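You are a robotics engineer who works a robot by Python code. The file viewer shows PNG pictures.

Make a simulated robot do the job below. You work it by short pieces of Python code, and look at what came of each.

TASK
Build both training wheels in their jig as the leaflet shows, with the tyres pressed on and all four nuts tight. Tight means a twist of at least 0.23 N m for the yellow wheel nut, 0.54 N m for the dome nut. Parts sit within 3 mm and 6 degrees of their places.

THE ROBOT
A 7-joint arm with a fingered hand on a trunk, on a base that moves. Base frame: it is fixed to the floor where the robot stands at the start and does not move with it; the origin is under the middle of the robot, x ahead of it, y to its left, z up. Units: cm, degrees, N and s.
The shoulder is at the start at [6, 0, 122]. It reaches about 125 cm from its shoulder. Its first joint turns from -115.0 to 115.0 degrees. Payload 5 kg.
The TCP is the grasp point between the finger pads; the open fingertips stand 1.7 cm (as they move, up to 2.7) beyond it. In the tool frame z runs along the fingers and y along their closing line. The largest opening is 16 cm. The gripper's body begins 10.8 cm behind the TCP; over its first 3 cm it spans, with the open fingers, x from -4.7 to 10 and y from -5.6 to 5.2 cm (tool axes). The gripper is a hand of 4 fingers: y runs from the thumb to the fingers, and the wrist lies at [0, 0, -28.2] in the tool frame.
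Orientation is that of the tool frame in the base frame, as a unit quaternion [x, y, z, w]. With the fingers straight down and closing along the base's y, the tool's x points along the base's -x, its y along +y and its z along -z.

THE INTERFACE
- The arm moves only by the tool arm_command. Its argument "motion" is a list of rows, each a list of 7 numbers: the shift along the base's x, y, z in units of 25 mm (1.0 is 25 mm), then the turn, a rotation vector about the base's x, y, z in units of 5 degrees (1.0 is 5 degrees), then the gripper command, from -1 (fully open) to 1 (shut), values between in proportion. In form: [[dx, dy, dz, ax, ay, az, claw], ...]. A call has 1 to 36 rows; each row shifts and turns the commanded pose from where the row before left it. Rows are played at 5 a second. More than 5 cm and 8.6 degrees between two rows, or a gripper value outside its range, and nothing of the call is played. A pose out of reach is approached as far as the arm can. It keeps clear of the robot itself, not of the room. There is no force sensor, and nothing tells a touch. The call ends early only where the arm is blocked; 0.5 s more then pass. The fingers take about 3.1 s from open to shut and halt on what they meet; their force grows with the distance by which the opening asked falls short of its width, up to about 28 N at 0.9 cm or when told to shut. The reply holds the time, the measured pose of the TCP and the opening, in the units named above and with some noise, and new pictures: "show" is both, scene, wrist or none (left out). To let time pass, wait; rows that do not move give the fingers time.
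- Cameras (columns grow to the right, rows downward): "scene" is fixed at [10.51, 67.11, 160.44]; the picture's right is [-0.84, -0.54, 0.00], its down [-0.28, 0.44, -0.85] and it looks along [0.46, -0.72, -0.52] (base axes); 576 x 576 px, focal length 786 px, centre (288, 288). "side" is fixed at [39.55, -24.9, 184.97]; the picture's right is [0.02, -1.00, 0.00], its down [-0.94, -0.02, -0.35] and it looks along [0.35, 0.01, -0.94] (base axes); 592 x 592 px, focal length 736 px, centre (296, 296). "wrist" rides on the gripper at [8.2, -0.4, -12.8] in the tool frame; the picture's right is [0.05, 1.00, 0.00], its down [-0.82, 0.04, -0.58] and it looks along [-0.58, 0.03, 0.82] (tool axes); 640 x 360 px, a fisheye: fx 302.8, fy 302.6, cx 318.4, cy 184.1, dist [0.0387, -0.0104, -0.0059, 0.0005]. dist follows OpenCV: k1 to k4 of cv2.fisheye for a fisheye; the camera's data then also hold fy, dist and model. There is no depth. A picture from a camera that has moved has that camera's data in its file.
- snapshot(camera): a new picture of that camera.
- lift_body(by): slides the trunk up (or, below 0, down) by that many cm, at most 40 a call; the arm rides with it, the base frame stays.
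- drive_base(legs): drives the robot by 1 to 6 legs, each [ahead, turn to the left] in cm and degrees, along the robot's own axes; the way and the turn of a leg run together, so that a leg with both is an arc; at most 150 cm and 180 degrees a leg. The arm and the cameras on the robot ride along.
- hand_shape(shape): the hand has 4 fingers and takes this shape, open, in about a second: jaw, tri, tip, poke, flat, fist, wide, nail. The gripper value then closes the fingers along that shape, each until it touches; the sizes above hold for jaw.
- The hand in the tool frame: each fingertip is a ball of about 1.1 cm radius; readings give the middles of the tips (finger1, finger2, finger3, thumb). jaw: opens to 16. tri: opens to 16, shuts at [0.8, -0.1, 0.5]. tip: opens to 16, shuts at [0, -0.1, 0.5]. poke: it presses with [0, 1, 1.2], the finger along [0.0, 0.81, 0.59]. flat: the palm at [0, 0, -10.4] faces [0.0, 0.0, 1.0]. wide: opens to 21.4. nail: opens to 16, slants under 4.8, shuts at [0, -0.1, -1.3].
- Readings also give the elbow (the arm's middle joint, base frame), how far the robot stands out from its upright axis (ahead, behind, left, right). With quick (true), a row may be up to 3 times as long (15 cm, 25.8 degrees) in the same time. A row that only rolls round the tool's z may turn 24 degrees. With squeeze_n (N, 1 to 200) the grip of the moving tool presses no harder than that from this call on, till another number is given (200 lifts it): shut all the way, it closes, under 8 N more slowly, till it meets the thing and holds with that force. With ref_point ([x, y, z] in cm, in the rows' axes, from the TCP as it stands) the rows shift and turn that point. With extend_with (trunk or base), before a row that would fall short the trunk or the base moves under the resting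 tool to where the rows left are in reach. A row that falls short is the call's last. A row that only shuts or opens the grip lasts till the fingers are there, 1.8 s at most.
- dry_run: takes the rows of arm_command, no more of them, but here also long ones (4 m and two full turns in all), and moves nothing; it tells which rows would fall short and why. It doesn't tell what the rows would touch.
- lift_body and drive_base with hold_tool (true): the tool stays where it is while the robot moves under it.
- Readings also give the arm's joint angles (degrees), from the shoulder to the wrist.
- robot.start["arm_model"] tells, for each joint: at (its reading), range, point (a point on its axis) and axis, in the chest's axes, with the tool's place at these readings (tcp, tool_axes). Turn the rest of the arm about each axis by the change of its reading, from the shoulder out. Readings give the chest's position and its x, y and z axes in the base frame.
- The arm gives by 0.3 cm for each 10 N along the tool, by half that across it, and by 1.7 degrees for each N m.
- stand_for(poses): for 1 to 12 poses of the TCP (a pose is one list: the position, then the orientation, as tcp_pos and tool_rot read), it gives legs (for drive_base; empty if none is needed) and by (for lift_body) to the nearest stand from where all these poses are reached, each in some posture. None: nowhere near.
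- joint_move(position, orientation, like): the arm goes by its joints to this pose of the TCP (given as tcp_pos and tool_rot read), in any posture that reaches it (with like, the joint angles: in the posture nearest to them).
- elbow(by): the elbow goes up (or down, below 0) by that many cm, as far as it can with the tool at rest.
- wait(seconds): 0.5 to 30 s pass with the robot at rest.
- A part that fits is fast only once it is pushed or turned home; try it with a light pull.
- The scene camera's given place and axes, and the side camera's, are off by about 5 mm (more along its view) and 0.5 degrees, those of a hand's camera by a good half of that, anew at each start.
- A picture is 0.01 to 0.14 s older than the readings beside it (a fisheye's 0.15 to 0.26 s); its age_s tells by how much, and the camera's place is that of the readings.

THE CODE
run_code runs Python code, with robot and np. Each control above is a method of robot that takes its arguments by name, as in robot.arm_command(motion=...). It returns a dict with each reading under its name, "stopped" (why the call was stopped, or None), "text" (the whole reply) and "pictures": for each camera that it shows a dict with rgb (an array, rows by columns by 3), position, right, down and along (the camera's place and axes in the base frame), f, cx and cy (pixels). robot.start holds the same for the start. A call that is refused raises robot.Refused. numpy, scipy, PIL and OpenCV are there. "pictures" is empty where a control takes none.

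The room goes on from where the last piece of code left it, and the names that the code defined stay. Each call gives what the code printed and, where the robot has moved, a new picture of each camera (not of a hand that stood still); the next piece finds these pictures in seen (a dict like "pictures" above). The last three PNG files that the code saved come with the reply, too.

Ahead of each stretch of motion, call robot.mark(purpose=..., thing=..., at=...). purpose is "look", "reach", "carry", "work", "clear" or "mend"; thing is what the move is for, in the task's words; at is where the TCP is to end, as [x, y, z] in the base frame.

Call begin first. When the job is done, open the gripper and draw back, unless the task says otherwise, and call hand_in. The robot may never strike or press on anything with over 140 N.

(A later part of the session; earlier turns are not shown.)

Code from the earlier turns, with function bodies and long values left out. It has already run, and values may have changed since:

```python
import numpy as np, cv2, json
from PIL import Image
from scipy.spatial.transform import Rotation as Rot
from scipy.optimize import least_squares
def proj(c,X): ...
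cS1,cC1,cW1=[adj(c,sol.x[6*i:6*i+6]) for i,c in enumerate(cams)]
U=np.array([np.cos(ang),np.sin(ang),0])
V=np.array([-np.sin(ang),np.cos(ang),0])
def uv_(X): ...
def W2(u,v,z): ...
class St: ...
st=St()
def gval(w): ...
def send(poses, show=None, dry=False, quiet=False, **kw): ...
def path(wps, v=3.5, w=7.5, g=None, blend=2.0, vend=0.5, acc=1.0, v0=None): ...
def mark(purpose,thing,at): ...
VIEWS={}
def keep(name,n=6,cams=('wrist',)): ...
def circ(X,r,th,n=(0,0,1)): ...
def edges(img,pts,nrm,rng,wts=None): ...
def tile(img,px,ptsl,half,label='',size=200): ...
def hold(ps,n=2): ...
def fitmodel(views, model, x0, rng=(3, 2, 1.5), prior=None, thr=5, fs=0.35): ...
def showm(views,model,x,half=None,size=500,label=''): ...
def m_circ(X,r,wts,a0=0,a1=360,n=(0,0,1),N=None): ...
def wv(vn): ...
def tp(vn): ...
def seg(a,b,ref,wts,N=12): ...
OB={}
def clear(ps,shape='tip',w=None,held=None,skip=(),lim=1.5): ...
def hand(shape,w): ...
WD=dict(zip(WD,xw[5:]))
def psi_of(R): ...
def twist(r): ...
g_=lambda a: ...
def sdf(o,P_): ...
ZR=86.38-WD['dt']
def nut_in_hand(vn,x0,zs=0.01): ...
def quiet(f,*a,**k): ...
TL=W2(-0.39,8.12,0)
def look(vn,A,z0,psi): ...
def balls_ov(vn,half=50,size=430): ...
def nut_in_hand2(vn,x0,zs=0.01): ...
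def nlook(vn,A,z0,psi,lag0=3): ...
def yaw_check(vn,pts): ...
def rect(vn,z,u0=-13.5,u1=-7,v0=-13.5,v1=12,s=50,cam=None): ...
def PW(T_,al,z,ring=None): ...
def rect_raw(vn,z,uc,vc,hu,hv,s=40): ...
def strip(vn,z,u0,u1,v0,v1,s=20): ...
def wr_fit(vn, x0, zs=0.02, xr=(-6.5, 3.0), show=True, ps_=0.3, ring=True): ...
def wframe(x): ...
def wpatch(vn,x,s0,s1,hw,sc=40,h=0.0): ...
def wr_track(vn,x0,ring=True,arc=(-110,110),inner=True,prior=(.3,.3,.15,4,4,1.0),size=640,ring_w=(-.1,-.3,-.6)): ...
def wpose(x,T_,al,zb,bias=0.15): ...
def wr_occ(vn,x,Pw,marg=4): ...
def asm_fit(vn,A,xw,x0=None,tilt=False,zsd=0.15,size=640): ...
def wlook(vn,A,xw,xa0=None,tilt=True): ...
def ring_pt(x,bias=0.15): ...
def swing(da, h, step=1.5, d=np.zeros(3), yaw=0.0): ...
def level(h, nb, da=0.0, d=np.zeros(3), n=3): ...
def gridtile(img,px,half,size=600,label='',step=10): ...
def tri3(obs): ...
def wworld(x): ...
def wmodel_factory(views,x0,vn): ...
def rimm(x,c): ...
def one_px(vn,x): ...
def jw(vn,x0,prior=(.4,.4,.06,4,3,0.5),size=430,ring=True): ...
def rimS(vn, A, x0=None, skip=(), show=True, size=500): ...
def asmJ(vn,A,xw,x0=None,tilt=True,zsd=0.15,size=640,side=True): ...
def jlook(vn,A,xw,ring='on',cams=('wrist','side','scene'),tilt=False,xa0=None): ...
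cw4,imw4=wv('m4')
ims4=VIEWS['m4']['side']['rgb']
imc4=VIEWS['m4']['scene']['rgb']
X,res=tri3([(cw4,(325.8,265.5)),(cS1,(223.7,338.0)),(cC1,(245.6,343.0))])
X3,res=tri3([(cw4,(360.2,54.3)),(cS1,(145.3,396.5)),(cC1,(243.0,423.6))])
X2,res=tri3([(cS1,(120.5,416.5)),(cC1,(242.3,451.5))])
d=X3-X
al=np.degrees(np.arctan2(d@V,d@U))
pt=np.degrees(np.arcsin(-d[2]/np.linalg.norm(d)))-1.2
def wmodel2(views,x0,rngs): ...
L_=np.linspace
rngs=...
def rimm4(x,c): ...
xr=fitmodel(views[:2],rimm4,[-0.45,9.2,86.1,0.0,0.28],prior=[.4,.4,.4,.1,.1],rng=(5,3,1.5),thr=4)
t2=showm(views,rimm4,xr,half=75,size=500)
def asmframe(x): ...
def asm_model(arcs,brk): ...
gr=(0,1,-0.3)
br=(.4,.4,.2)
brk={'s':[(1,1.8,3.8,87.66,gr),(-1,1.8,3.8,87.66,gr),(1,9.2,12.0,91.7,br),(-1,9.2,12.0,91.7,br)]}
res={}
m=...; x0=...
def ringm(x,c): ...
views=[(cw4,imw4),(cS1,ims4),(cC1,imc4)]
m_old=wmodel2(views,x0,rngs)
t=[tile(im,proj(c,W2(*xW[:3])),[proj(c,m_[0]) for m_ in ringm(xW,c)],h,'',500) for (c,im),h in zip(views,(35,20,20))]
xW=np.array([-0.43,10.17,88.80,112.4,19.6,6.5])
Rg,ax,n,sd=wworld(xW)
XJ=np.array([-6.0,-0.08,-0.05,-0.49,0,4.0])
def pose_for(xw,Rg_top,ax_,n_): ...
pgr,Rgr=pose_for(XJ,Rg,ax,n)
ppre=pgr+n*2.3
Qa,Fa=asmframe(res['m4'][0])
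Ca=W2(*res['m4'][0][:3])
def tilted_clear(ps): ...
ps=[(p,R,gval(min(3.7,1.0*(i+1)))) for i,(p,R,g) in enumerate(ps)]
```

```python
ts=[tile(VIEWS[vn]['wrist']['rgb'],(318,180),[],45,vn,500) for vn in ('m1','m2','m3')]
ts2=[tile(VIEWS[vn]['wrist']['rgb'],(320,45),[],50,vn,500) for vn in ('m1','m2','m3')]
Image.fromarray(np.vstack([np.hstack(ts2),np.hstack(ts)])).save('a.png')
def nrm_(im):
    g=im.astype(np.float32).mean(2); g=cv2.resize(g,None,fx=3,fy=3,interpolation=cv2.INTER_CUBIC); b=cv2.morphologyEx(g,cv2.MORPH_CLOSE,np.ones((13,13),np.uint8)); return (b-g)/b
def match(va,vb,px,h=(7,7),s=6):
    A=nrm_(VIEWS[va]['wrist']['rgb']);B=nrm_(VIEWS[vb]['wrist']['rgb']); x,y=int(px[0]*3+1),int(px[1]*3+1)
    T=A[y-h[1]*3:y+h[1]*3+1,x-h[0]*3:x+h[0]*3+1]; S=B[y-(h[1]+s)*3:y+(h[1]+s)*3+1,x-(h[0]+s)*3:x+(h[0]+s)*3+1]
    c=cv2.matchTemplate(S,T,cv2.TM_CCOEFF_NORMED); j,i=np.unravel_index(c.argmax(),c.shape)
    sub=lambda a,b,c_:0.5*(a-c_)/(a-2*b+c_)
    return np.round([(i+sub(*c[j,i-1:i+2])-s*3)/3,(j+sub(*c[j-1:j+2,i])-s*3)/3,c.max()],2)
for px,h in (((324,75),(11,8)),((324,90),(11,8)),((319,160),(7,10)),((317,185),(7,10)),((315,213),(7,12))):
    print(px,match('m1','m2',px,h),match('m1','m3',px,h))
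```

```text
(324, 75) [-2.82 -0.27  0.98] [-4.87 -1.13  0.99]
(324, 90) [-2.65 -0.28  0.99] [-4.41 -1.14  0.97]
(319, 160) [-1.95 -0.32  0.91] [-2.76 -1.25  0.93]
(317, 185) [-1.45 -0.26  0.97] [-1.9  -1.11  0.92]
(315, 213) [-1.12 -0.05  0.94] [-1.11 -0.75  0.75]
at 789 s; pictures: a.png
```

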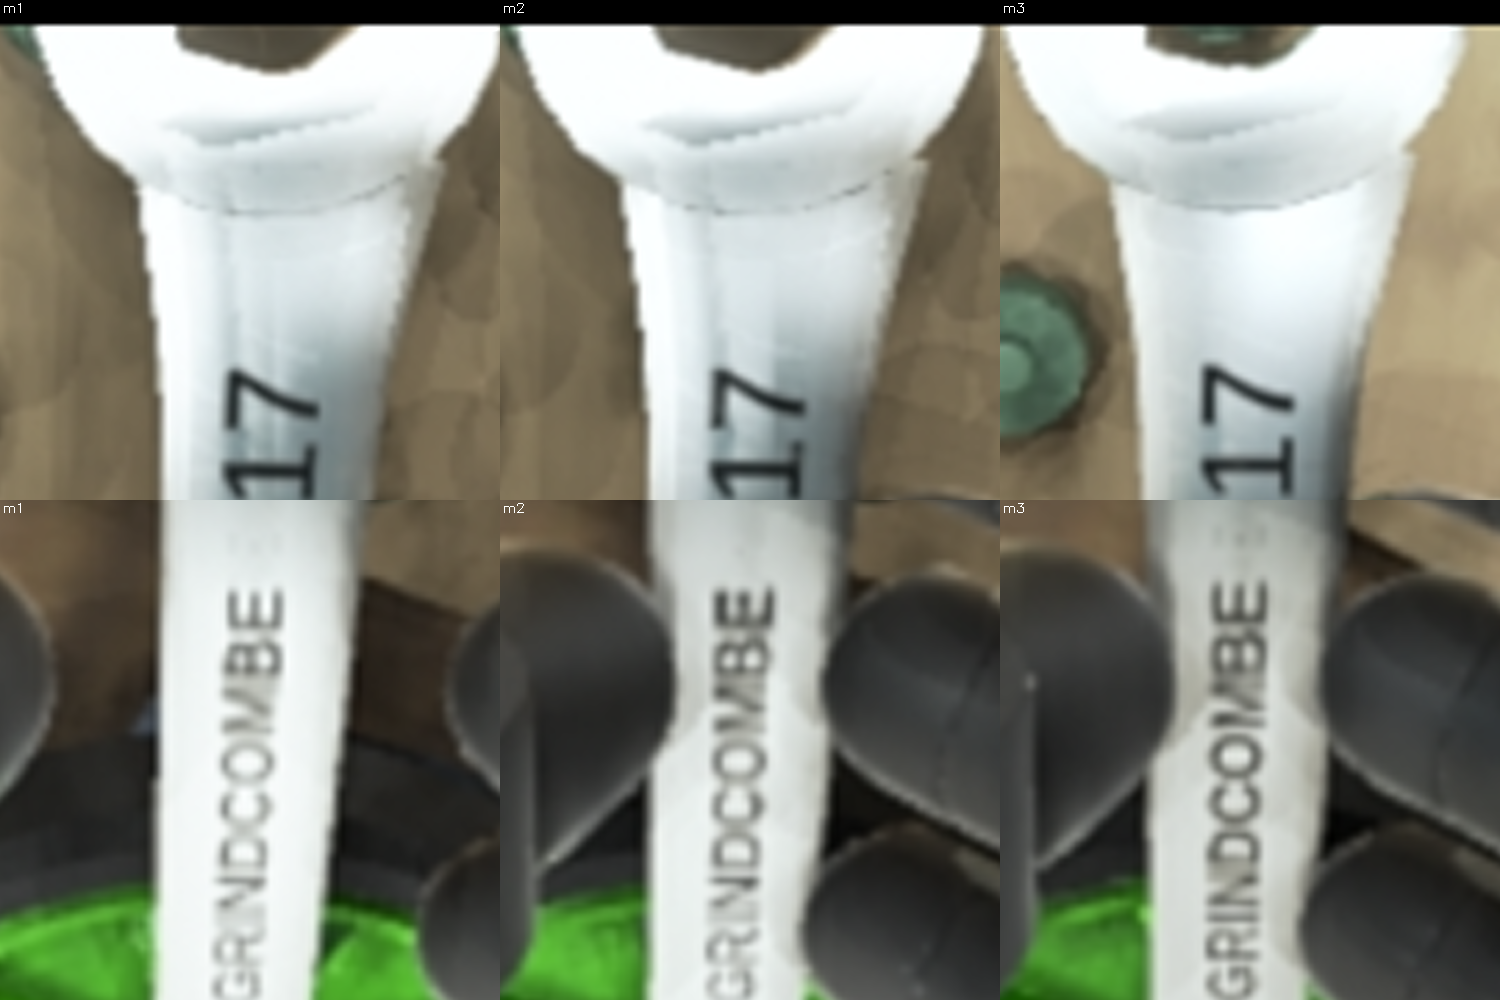

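```python
mark('mend','wrench that slipped, hanging on the left dome nut',pgr)
r=send(hold(ps,3),show='wrist')
keep('m5',8,cams=('wrist','side','scene')); print(r['fingertips'],twist(r))
cw5,imw5=wv('m5'); p5,R5=tp('m5')
print('ring top in tool',R5.inv().apply(Rg-p5),'ax',R5.inv().apply(ax),'n',R5.inv().apply(n))
ss=np.linspace(2.6,14.6,25); pts=[proj(cw5,Rg-0.34*n+np.outer(ss,ax)+np.outer(sg*(0.835+0.0085*(ss-2.6)),sd)) for sg in (1,-1)]+[proj(cw5,circ(Rg,1.365,np.radians(np.arange(0,360,15)),n)),proj(cw5,Rg-0.3*n+np.outer([9.0,14.08],ax))]
Image.fromarray(tile(imw5,(318,145),pts,150,'m5',1000)).save('b.png')
T=[gridtile(imw5,np.round(proj(cw5,Rg-0.3*n+s*ax)),25,500,'m5') for s in (0,9,14.08)]; Image.fromarray(np.hstack(T)).save('a.png')
```

```text
t 792.3 stop None bench [-2.65 15.23 86.4 ] err [-0.14 -0.1  -0.06] rerr [-0.11  0.3   0.13] w 3.65 q [-41.6, 42.5, -27.2, 135.7, -21.6, 4.0, 10.3] elbow [-15.75  36.75 156.04]
[[2.99, 2.93, 0.57], [0.07, 2.81, 0.64], [-2.99, 2.88, 0.61], [-0.06, -3.09, 0.44]] [0.06 0.5  0.15]
ring top in tool [-6.01  0.13 -0.42] ax [ 1. -0.  0.] n [ 0.    0.07 -1.  ]
at 792 s; pictures: scene, wrist, side, b.png, a.png
```

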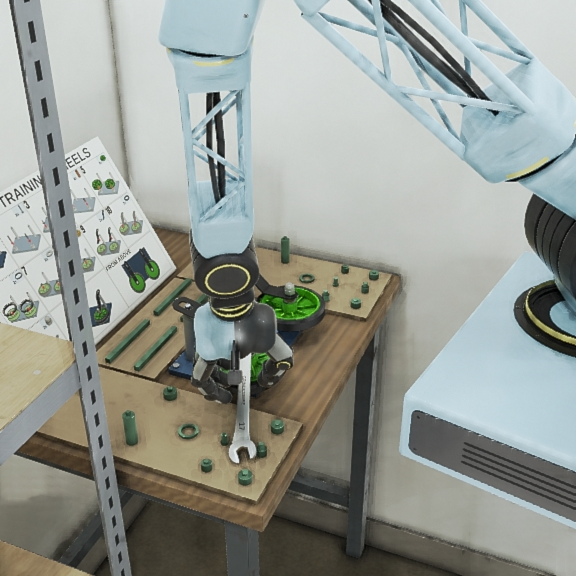

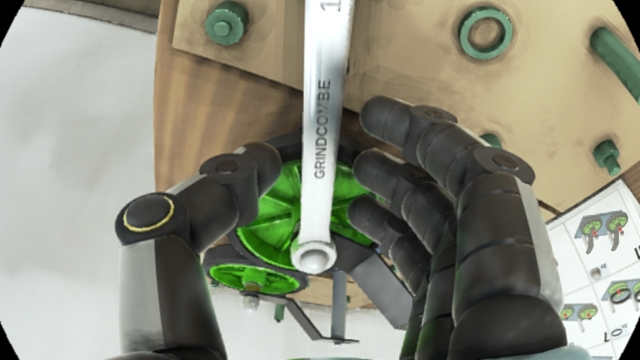

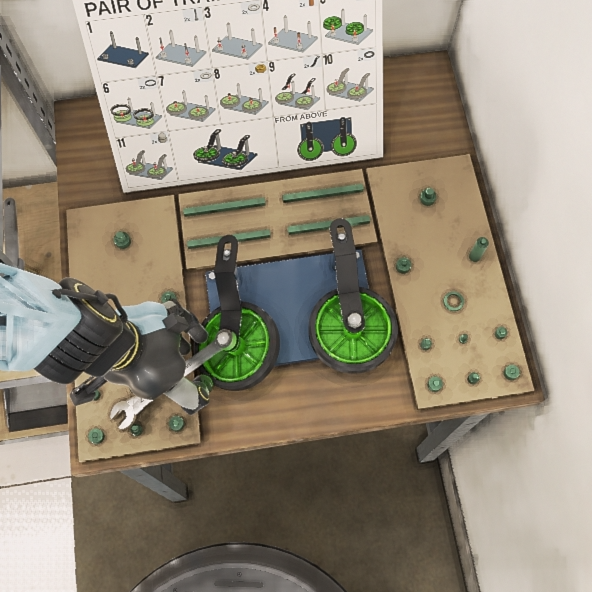

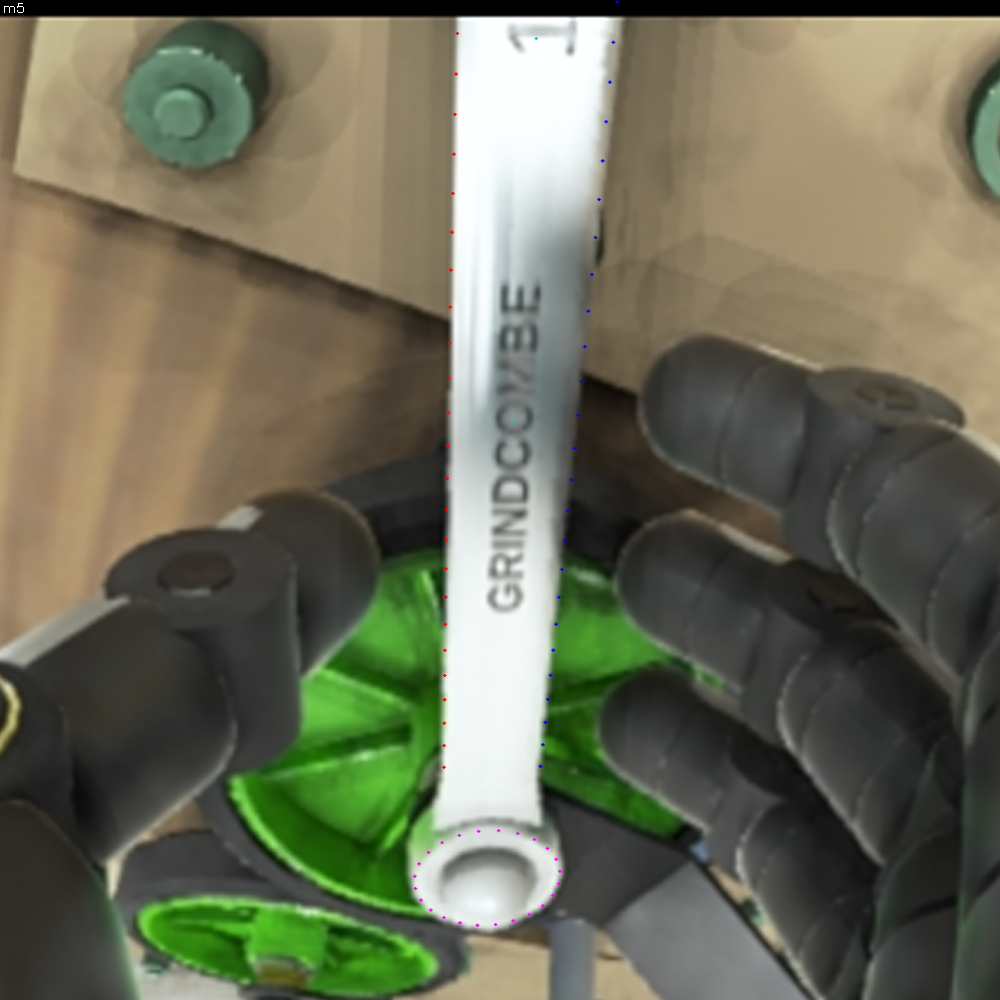

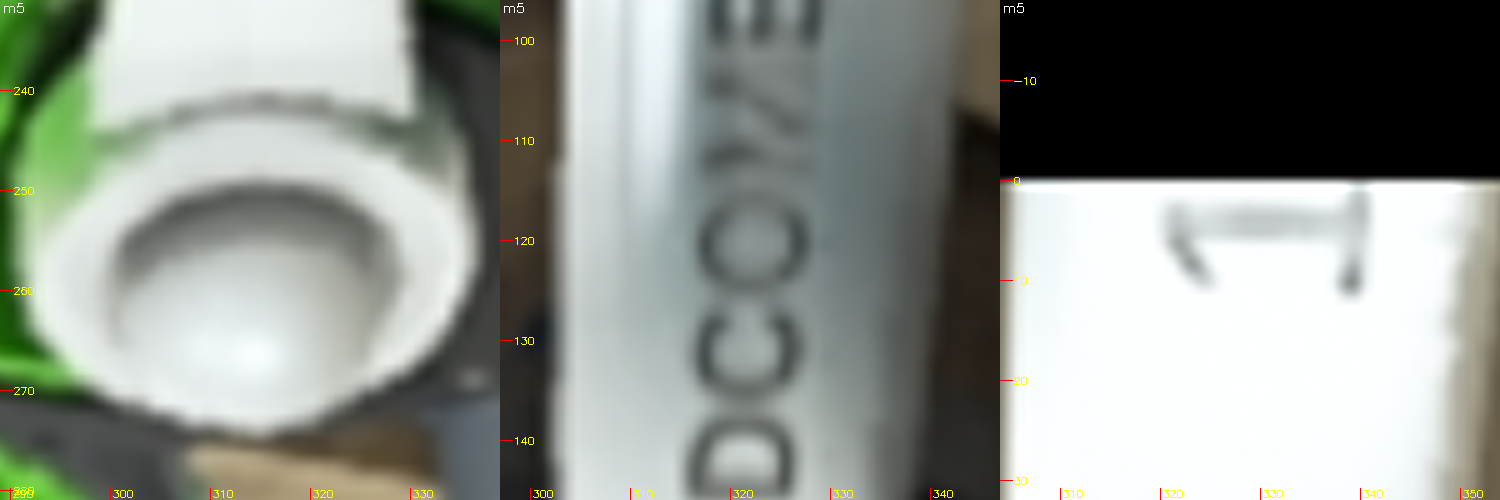

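```python
ims5=VIEWS['m5']['side']['rgb']; imc5=VIEWS['m5']['scene']['rgb']
views=[(cw5,imw5),(cw4,imw4),(cS1,ims5),(cC1,imc5)]
rngs=[(L_(2.4,14,30),L_(2.4,14,30)),(np.r_[L_(2.4,4,5),L_(12,14.6,10)],np.r_[L_(2.4,4,5),L_(12.3,14.6,10)]),(L_(2.4,3.2,3),L_(2.4,3.2,3)),(L_(8,14.6,14),L_(8,14.6,14))]
m_old=wmodel2(views,x0,rngs)
def ringm(x,c):
    Rg,ax,n,sd=wworld(x); o=m_old(x,c)[:-1]; dv=c['pos']-Rg; azc=np.degrees(np.arctan2(dv@V,dv@U)); ro=1.365+x[6]; ri=0.97+x[7]
    if c is cw4: o+=[m_circ(Rg,ro,(-.1,-.3,-.6),215,400,n,N=40),m_circ(Rg,ri,(.3,.4,.3),20,200,n,N=25)]
    elif c is cw5: o+=[m_circ(Rg,ro,(-.1,-.3,-.6),215,265,n,N=10),m_circ(Rg,ro,(-.1,-.3,-.6),320,385,n,N=12),m_circ(Rg,ri,(.3,.4,.3),30,195,n,N=25)]
    elif c is cS1: o+=[m_circ(Rg-n,ro,(-.1,-.6,-.3),215,330,n,N=20)]
    return o
xW2=fitmodel(views,ringm,np.r_[xW,0,0],prior=[.3,.3,.3,3,3,8,.03,.05],rng=(2,1.5),thr=4)
t=[tile(im,proj(c,W2(*xW2[:3])),[proj(c,m_[0]) for m_ in ringm(xW2,c)],h,'',500) for (c,im),h in zip(views[:3],(30,30,20))]
Image.fromarray(np.hstack(t)).save('a.png')
Rg,ax,n,sd=wworld(xW2); print('ring top in tool',R5.inv().apply(Rg-p5),'ax',np.degrees(R5.inv().apply(ax)),'n',np.degrees(R5.inv().apply(n)))
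X3,rs=tri3([(cw4,(360.2,54.3)),(cw5,(330.0,4.0)),(cS1,(145.3,396.5)),(cC1,(243.0,423.6))]); print('1 in tool',R5.inv().apply(X3-p5),rs)
X3,rs=tri3([(cw4,(325.8,265.5)),(cw5,(314.6,259.0)),(cS1,(223.7,338.0)),(cC1,(245.6,343.0))]); print('ring in tool',R5.inv().apply(X3-p5),rs)
print(uv_(p5),uv_(st.p),(R5*st.R.inv()).as_rotvec(degrees=True))
```

```text
fit n 241 mad 0.30 inl 0.84 x [-0.475, 10.235, 88.819, 112.181, 20.537, 7.948, 0.013, -0.049] sd [0.015, 0.025, 0.018, 0.056, 0.298, 0.771, 0.011, 0.014]
ring top in tool [-5.94  0.12 -0.46] ax [57.29 -0.01  0.99] n [  0.98   5.26 -57.05]
1 in tool [ 8.05  0.04 -0.22] [[-0.2, 0.3], [-1.4, 3.1], [-0.5, 0.5], [-0.6, 0.5]]
ring in tool [-6.02  0.17 -0.45] [[0.9, 1.8], [0.2, 0.6], [0.4, 0.9], [-0.2, 0.7]]
[-2.65 15.23 86.4 ] [-2.5  15.3  86.46] [-0.11  0.3   0.13]
at 792 s; pictures: a.png
```

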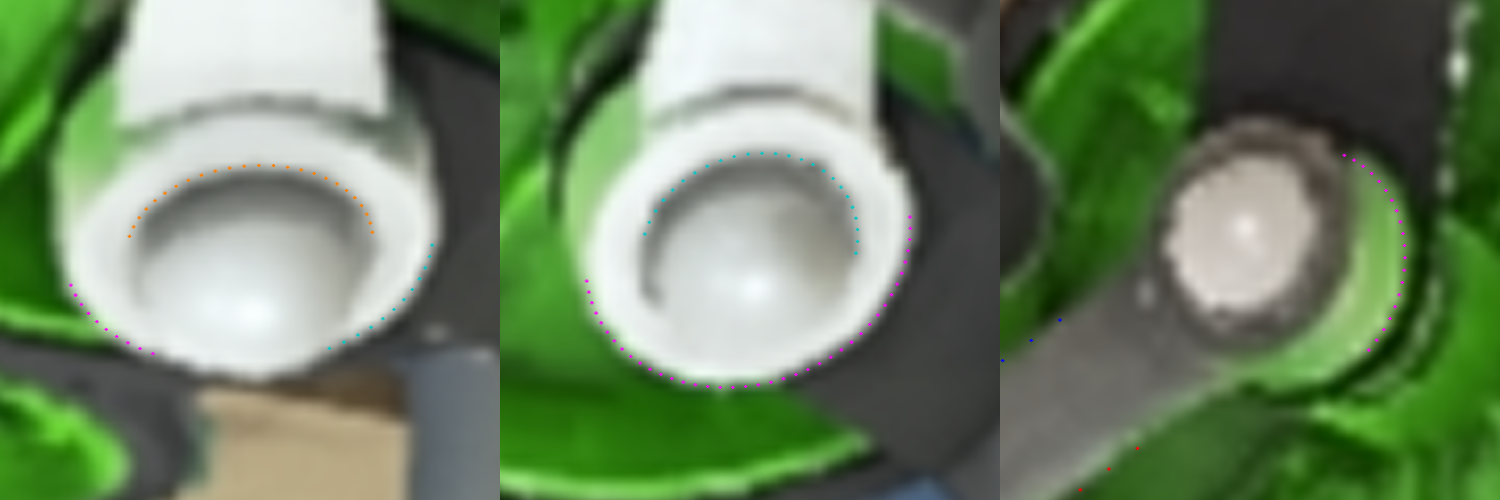

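```python
p_=st.p+st.R.apply([0,0.17,-0.08])
r=send([(p_,st.R,st.g),(p_,st.R,1.0),(p_,st.R,1.0),(p_,st.R,1.0)],show='wrist',squeeze_n=200)
keep('m6',8,cams=('wrist','side','scene')); print(r['fingertips'],VIEWS['m6']['r']['width'],twist(r))
Image.fromarray(np.hstack([tile(VIEWS[vn]['wrist']['rgb'],(318,160),[],125,vn,750) for vn in ('m5','m6')])).save('a.png')
for px,h in (((324,90),(8,10)),((322,122),(8,12)),((320,148),(8,12)),((319,168),(8,11))):
    print(px,match('m5','m6',px,h,s=8))
```

```text
t 795.3 stop None bench [-2.47 15.33 86.6 ] err [-0.11 -0.08  0.08] rerr [-0.01  0.38  0.15] w 1.34 q [-41.5, 42.2, -27.1, 135.5, -21.6, 4.4, 10.2] elbow [-15.74  36.49 156.33]
[[3.07, 1.5, 0.56], [0.0, 1.34, 0.58], [-2.99, 1.4, 0.56], [0.02, -1.96, 0.32]] 1.34 [0.1  0.37 0.33]
(324, 90) [-5.29 -0.66  0.95]
(322, 122) [-4.77 -0.4   0.93]
(320, 148) [-4.45 -0.23  0.96]
(319, 168) [-4.1  -0.05  0.98]
at 795 s; pictures: scene, wrist, side, a.png
```

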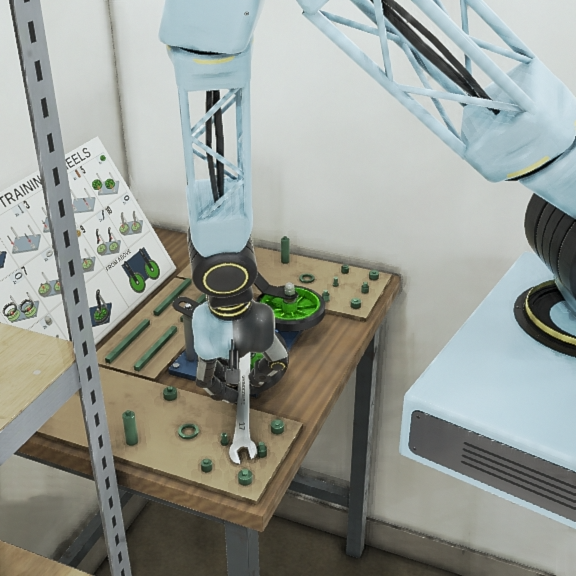

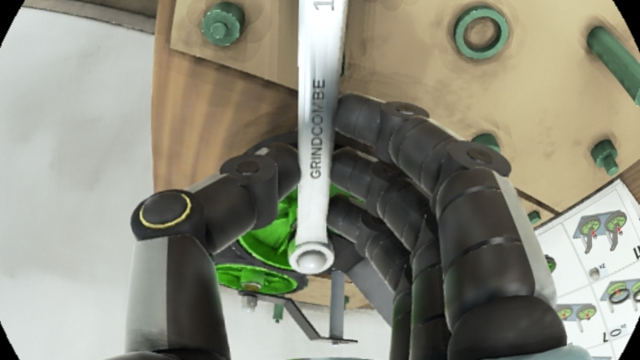

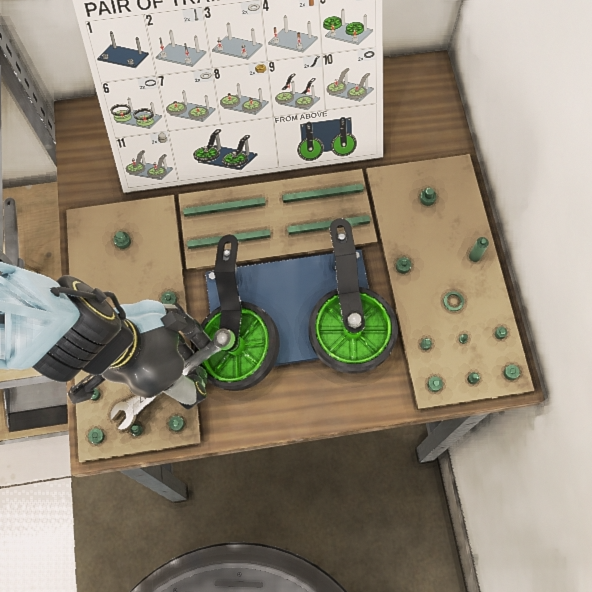

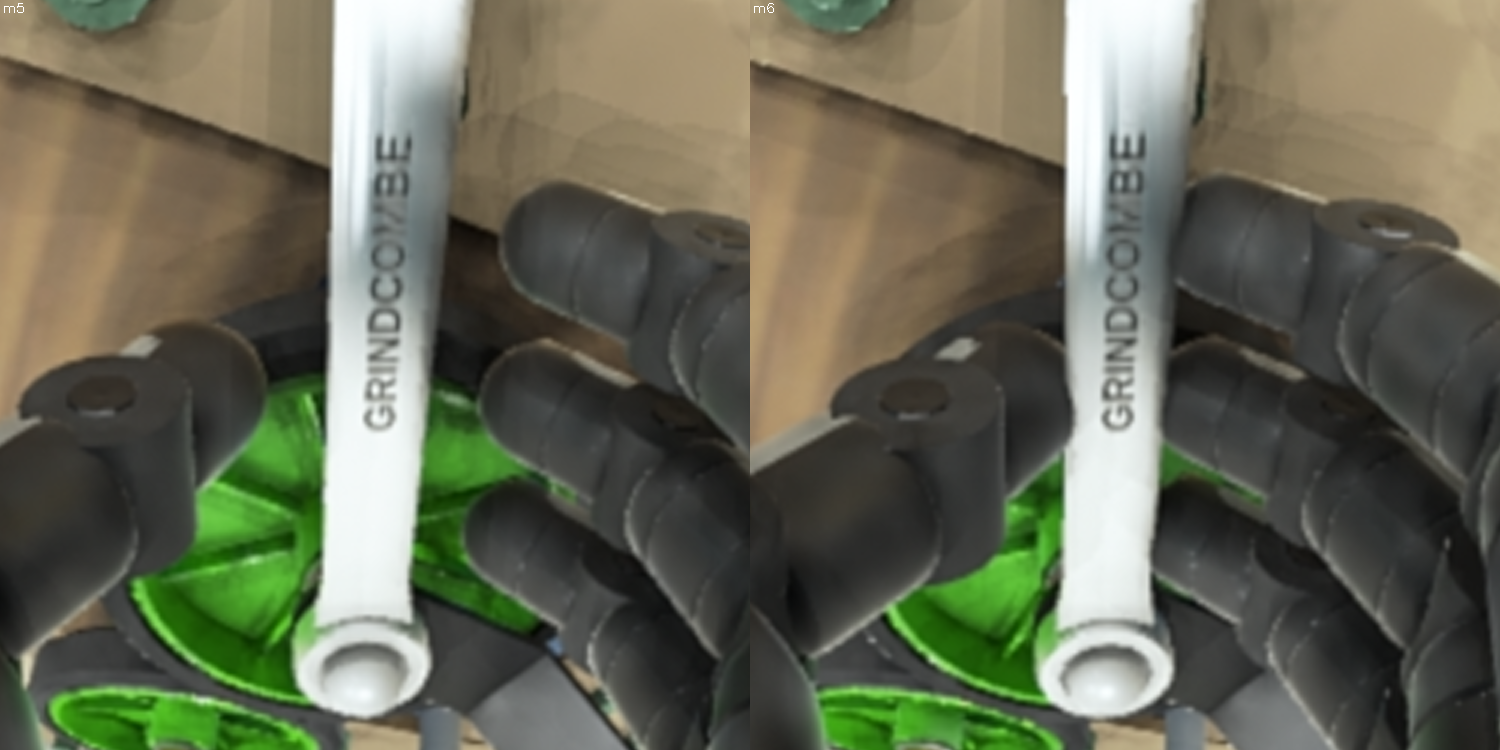

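```python
def ring_fit(vn,x0,s_max=13.5,prior=(.3,.3,.02,3,2,10),on=True,size=460,side=False):
    # wrench in the tool frame from the handle edges, the ring's top face and the stamped O
    c,im=wv(vn); p,R=tp(vn); W=lambda P_:p+R.apply(P_); x=np.array(x0,float); x00=x.copy()
    s0=-x[0]
    def mod(x):
        Rg,ax,n,sd=wframe(x); o=[]
        for sg in (1,-1):
            s_=np.linspace(2.4,s_max,40)
            s_=s_[np.abs(s_-s0)>1.5] if (sg*sd)[1]<0 else s_[s_-s0>4.3]
            Pc=Rg+np.outer(s_,ax)-0.1*n; o.append((W(Pc+np.outer(sg*(HW0+0.0085*(s_-2.6)),sd)),np.tile(R.apply(ax),(len(s_),1)),W(Pc),(-.1,-.3,-.6)))
        e=lambda th,r:Rg+0.3*n+r*(np.outer(np.cos(th),ax)+np.outer(np.sin(th),sd))
        for th,r,w in ((np.r_[np.linspace(100,145,10),np.linspace(-145,-100,10)] if on else np.linspace(100,260,28),RO,(-.1,-.3,-.6)),(np.linspace(-80,80,24),RI,(.3,.4,.3))):
            th=np.radians(th); o.append((W(e(th,r)),R.apply(e(th+1e-3,1)-e(th,1))*1e3,np.tile(W(Rg+0.3*n),(len(th),1)),w))
        return o
    qO=O_px(vn,x)
    for g in (4,2.5,1.5):
        data=[]
        for (P_,Tn,ref,wts) in mod(x):
            q=proj(c,P_); t=proj(c,P_+1e-3*Tn)-q; t/=np.linalg.norm(t,axis=1,keepdims=True); nr=np.stack([t[:,1],-t[:,0]],1); nr*=np.sign(np.sum(nr*(q-proj(c,ref)),1))[:,None]
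            e,m,ok=edges(im,q,nr,g,wts); data.append((e,nr,ok&(m>4)))
        def f(x):
            r=[np.sum((proj(c,P_[ok])-e[ok])*nr[ok],1) for (P_,_,_,_),(e,nr,ok) in zip(mod(x),data)]
            Rg,ax,n,sd=wframe(x)
            for s_,q in qO: r.append(np.repeat((proj(c,W(Rg+s_*ax))-q)[1]*0.5,3))
            r.append((x-x00)/np.array(prior)*0.3); return np.concatenate(r)
        s=least_squares(f,x,loss='cauchy',f_scale=0.5); x=s.x
    sdv=np.sqrt(np.diag(np.linalg.pinv(s.jac.T@s.jac)))*0.4
    Rg,ax,n,sd=wframe(x); off=[float((q-proj(c,W(Rg+s_*ax)))[0]) for s_,q in qO]
    print(vn,'in hand',np.round(x,2).tolist(),'sd',np.round(sdv,2).tolist(),'mad %.2f'%np.median(np.abs(s.fun[:-6])),'letters off',np.round(off,2).tolist())
    pts=[proj(c,m[0]) for m in mod(x)]+[np.array([q for s_,q in qO])]
    return x,tile(im,(316,165),pts,125,vn,size),tile(g_(im),proj(c,W(Rg)),pts[2:4],32,vn,size)
# letters: patches of picture m5, tied to places along the handle
Rg5,a5,n5,s5=wframe(np.array([-5.98,0.1,-0.13,0,0.3,5.3]))
def s_of(px):
    ss=np.linspace(3,14,1101); q=proj(cw5,p5+R5.apply(Rg5+np.outer(ss,a5))); i=np.argmin(np.abs(q[:,1]-px[1])); return ss[i]
LET=[(px,h,s_of(px)) for px,h in (((324,90),(8,10)),((322,122),(8,12)),((320,148),(8,12)),((319,168),(8,11)))]; print(LET)
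def O_px(vn,x):
    out=[]
    for px,h,s_ in LET:
        try:
            m=match('m5',vn,px,h,s=16)
            if m[2]>0.7: out.append((s_,np.array(px)+m[:2]))
        except Exception as e: pass
    return out
HW0=0.80; RO=1.375; RI=0.92
x5,ta,tb=ring_fit('m5',[-5.98,0.1,-0.13,0,0.3,5.3]); x6,tc,td=ring_fit('m6',[-5.98,-0.1,-0.05,-0.4,0.3,0])
x1_,te,tf=(None,None,None)
Image.fromarray(np.vstack([np.hstack([ta,tb]),np.hstack([tc,td])])).save('a.png')
ts=[tile(g_(VIEWS[vn]['side']['rgb']),proj(cS1,W2(-0.45,10.1,88.6)),[],20,vn,460) for vn in ('m5','m6')]; Image.fromarray(np.hstack(ts)).save('b.png')
```

```text
[((324, 90), (8, 10), np.float64(10.469999999999999)), ((322, 122), (8, 12), np.float64(8.940000000000001)), ((320, 148), (8, 12), np.float64(7.59)), ((319, 168), (8, 11), np.float64(6.470000000000001))]
m5 in hand [-5.98, 0.07, -0.12, -0.23, 0.46, 5.74] sd [0.02, 0.0, 0.02, 0.05, 0.17, 0.63] mad 0.24 letters off [0.51, 0.42, -0.04, 0.14]
m6 in hand [-6.02, -0.13, -0.06, -0.77, 1.58, 5.65] sd [0.02, 0.0, 0.02, 0.05, 0.17, 0.62] mad 0.22 letters off [0.84, 0.67, 0.04, 0.18]
at 795 s; pictures: a.png, b.png
```

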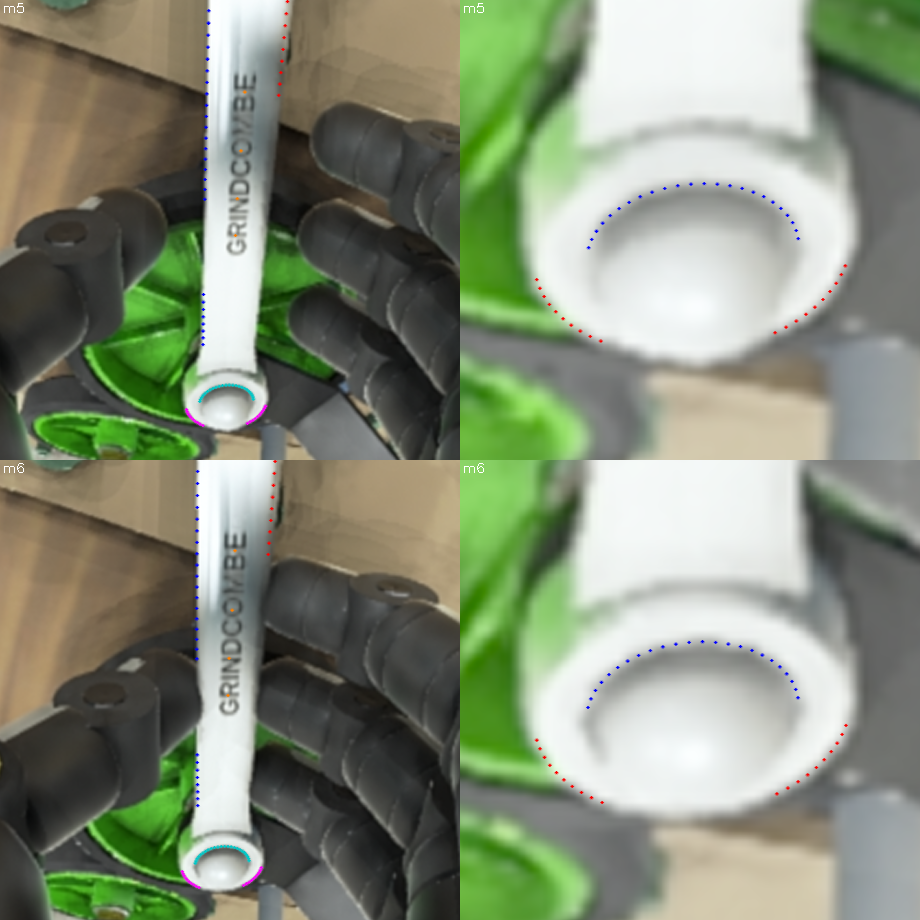

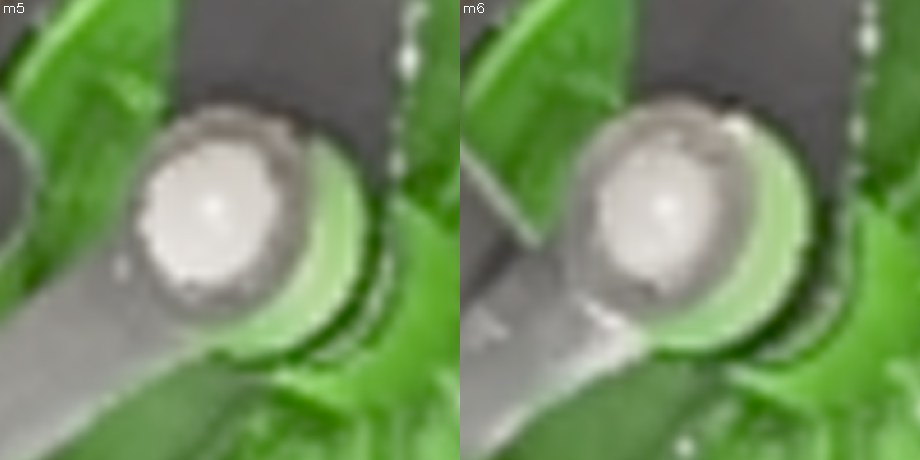

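```python
XJ=x6.copy(); hJ=ring_pt(XJ)
p6,R6=tp('m6'); Rg_,a_,n_,s_=wframe(XJ); a=Qa.inv().apply(R6.apply(a_)); nn=Qa.inv().apply(R6.apply(n_)); rr=Qa.inv().apply(p6+R6.apply(Rg_-0.7*n_)-Ca)
print('upright alpha %.1f'%np.degrees(np.arctan2(a@V,a@U)),'normal',np.degrees([nn@U,nn@V]),'ring bottom',rr@U,rr@V,rr[2]+ZR)
pL,RL=wpose(XJ,TL,126,88.05,bias=0.1); hJ=ring_pt(XJ,0.1)
mark('mend','left wheel upright again, wrench level',pL)
C0=st.p+st.R.apply(hJ); C1=pL+RL.apply(hJ); print(uv_(C0),uv_(C1),uv_(pL),psi_of(RL))
# hand = assembly rotation (taken out evenly) times the wrench's tilt on the nut (taken out first)
Rrel=Qa.inv()*st.R; rv=(RL*Rrel.inv()).as_rotvec(); ps=[]; N=14
for i in range(1,N+1):
    f=i/N; f=f*f*(3-2*f); g=np.clip((f-0.05)/0.95,0,1); h=np.clip(f/0.4,0,1)
    R=Rot.from_rotvec(Qa.as_rotvec()*(1-g))*Rot.from_rotvec(rv*h)*Rrel; ps.append((C0+(C1-C0)*g+[0,0,0.07*4*g*(1-g)]-R.apply(hJ),R,1.0))
print(np.degrees(rv),(ps[-1][1]*RL.inv()).magnitude())
cl=clear(ps[-1:],'jaw',1.4); print(cl)
t=send(ps,dry=True); assert t.startswith('every row')
r=send(hold(ps,3),show='wrist')
def jlook(vn,A,xw,on=True,cams=('wrist','side','scene')):
    keep(vn,8,cams=cams); x,t1,t2=ring_fit(vn,xw,on=on)
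    p,R=tp(vn); Rg,ax,n,sd=wframe(x); rb=p+R.apply(Rg-0.7*n); d=R.apply(ax); c,im=wv(vn); r=VIEWS[vn]['r']
    print('  ring bottom',uv_(rb),'alpha %.1f'%np.degrees(np.arctan2(d@V,d@U)),'normal deg',np.degrees(R.apply(n)@np.c_[U,V]),'twist',twist(r),(R*st.R.inv()).as_rotvec(degrees=True),'err',uv_(p)-uv_(st.p),'\n  tips',r['fingertips'],r['width'])
    t3=tile(g_(im),proj(c,rb+[0,0,0.5]),[],32,vn,460); row=[t1,t2,t3]
    if 'side' in cams:
        xs,t4=quiet(rimS,vn,A,size=460); print('  rim (side cam)',xs[:2]); a=uv_(A); pn=W2(10.65,np.sign(a[1])*8,92.2)
        t5=tile(g_(VIEWS[vn]['side']['rgb']),np.round(proj(cS1,pn)),[],22,vn,460); t6=tile(g_(VIEWS[vn]['scene']['rgb']),np.round(proj(cC1,pn)),[],22,vn,460)
        return x,np.vstack([np.hstack(row),np.hstack([t4,t5,t6])])
    return x,np.hstack(row)
x7,t=jlook('m7',TL,XJ); Image.fromarray(t).save('a.png')
```

```text
upright alpha 125.4 normal [-2.44  5.13] ring bottom 0.027617716995879723 0.014760111502315777 88.11039842037871
[-0.26  9.9  88.33] [-0.39  8.12 88.25] [-3.88 13.15 88.71] -54.771365960402804
[4.56 3.59 0.92] 7.417876418624896e-18
[((-0.22, 'thumb', 0), 'asmL'), ((1.1, 'f13', 0), 'BLoL')]
t 799.8 stop None bench [-3.97 13.09 88.73] err [-0.08 -0.08  0.02] rerr [-0.24 -0.02  0.08] w 0.0 q [16.4, 34.5, 16.9, 136.9, -31.2, 8.5, -17.7] elbow [-19.19   6.61 160.73]
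m7 in hand [-5.73, -0.34, 0.69, 1.12, 8.28, -6.02] sd [0.12, 0.01, 0.11, 0.1, 0.54, 2.03] mad 0.36 letters off []
Traceback (most recent call last):
  File "code414", line 26, in <module>
    x7,t=jlook('m7',TL,XJ); Image.fromarray(t).save('a.png')
         ~~~~~^^^^^^^^^^^^
  File "code414", line 17, in jlook
    keep(vn,8,cams=cams); x,t1,t2=ring_fit(vn,xw,on=on)
                                  ~~~~~~~~^^^^^^^^^^^^^
  File "code413", line 31, in ring_fit
    return x,tile(im,(316,165),pts,125,vn,size),tile(g_(im),proj(c,W(Rg)),pts[2:4],32,vn,size)
             ~~~~^^^^^^^^^^^^^^^^^^^^^^^^^^^^^^
  File "code11", line 62, in tile
    for q in np.atleast_2d(pts): cv2.circle(im,(int(round(((q[0]-px[0]+half)*sc-0.5)*8)),int(round(((q[1]-px[1]+half)*sc-0.5)*8))),8,cols[i%5],-1,cv2.LINE_AA,3)
                                                            ~^^^
IndexError: index 0 is out of bounds for axis 0 with size 0
at 800 s; pictures: scene, wrist, side
```

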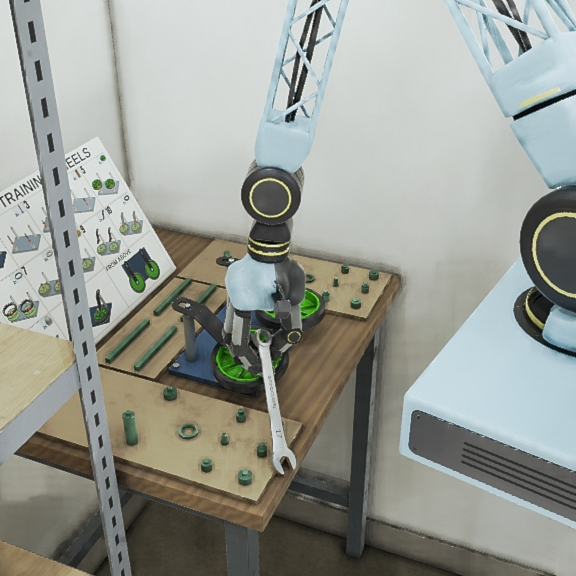

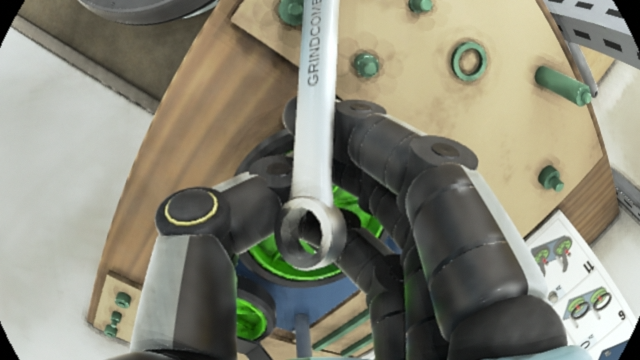

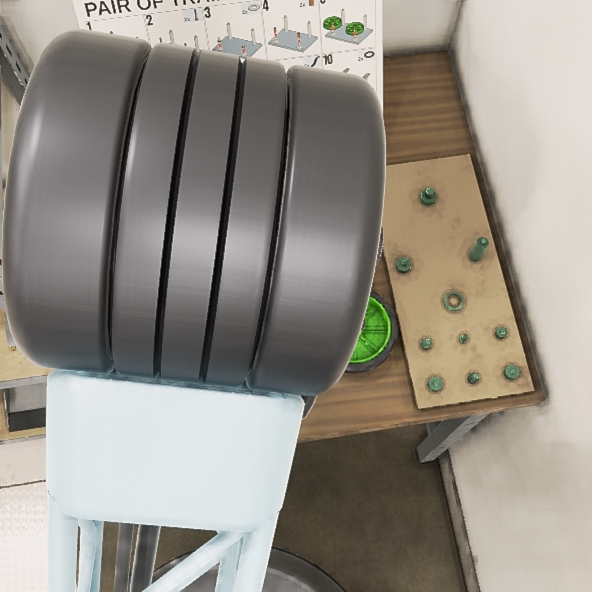

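```python
cw7,imw7=wv('m7'); imc7=VIEWS['m7']['scene']['rgb']; p7,R7=tp('m7')
print(VIEWS['m7']['r']['fingertips'],VIEWS['m7']['r']['width'])
Image.fromarray(gridtile(imw7,(318,150),150,1100,'m7',20)).save('a.png')
Image.fromarray(gridtile(imc7,(262,395),95,1140,'m7',10)).save('b.png')
Image.fromarray(np.hstack([gridtile(g_(imw7),(310,232),55,700,'m7'),gridtile(g_(imc7),(284,458),30,700,'m7')])).save('c.png')
```

```text
[[3.03, -0.69, -0.05], [0.05, 1.23, 0.86], [-2.98, -0.93, -0.04], [-0.06, -0.39, 0.1]] 0.0
at 800 s; pictures: a.png, b.png, c.png
```

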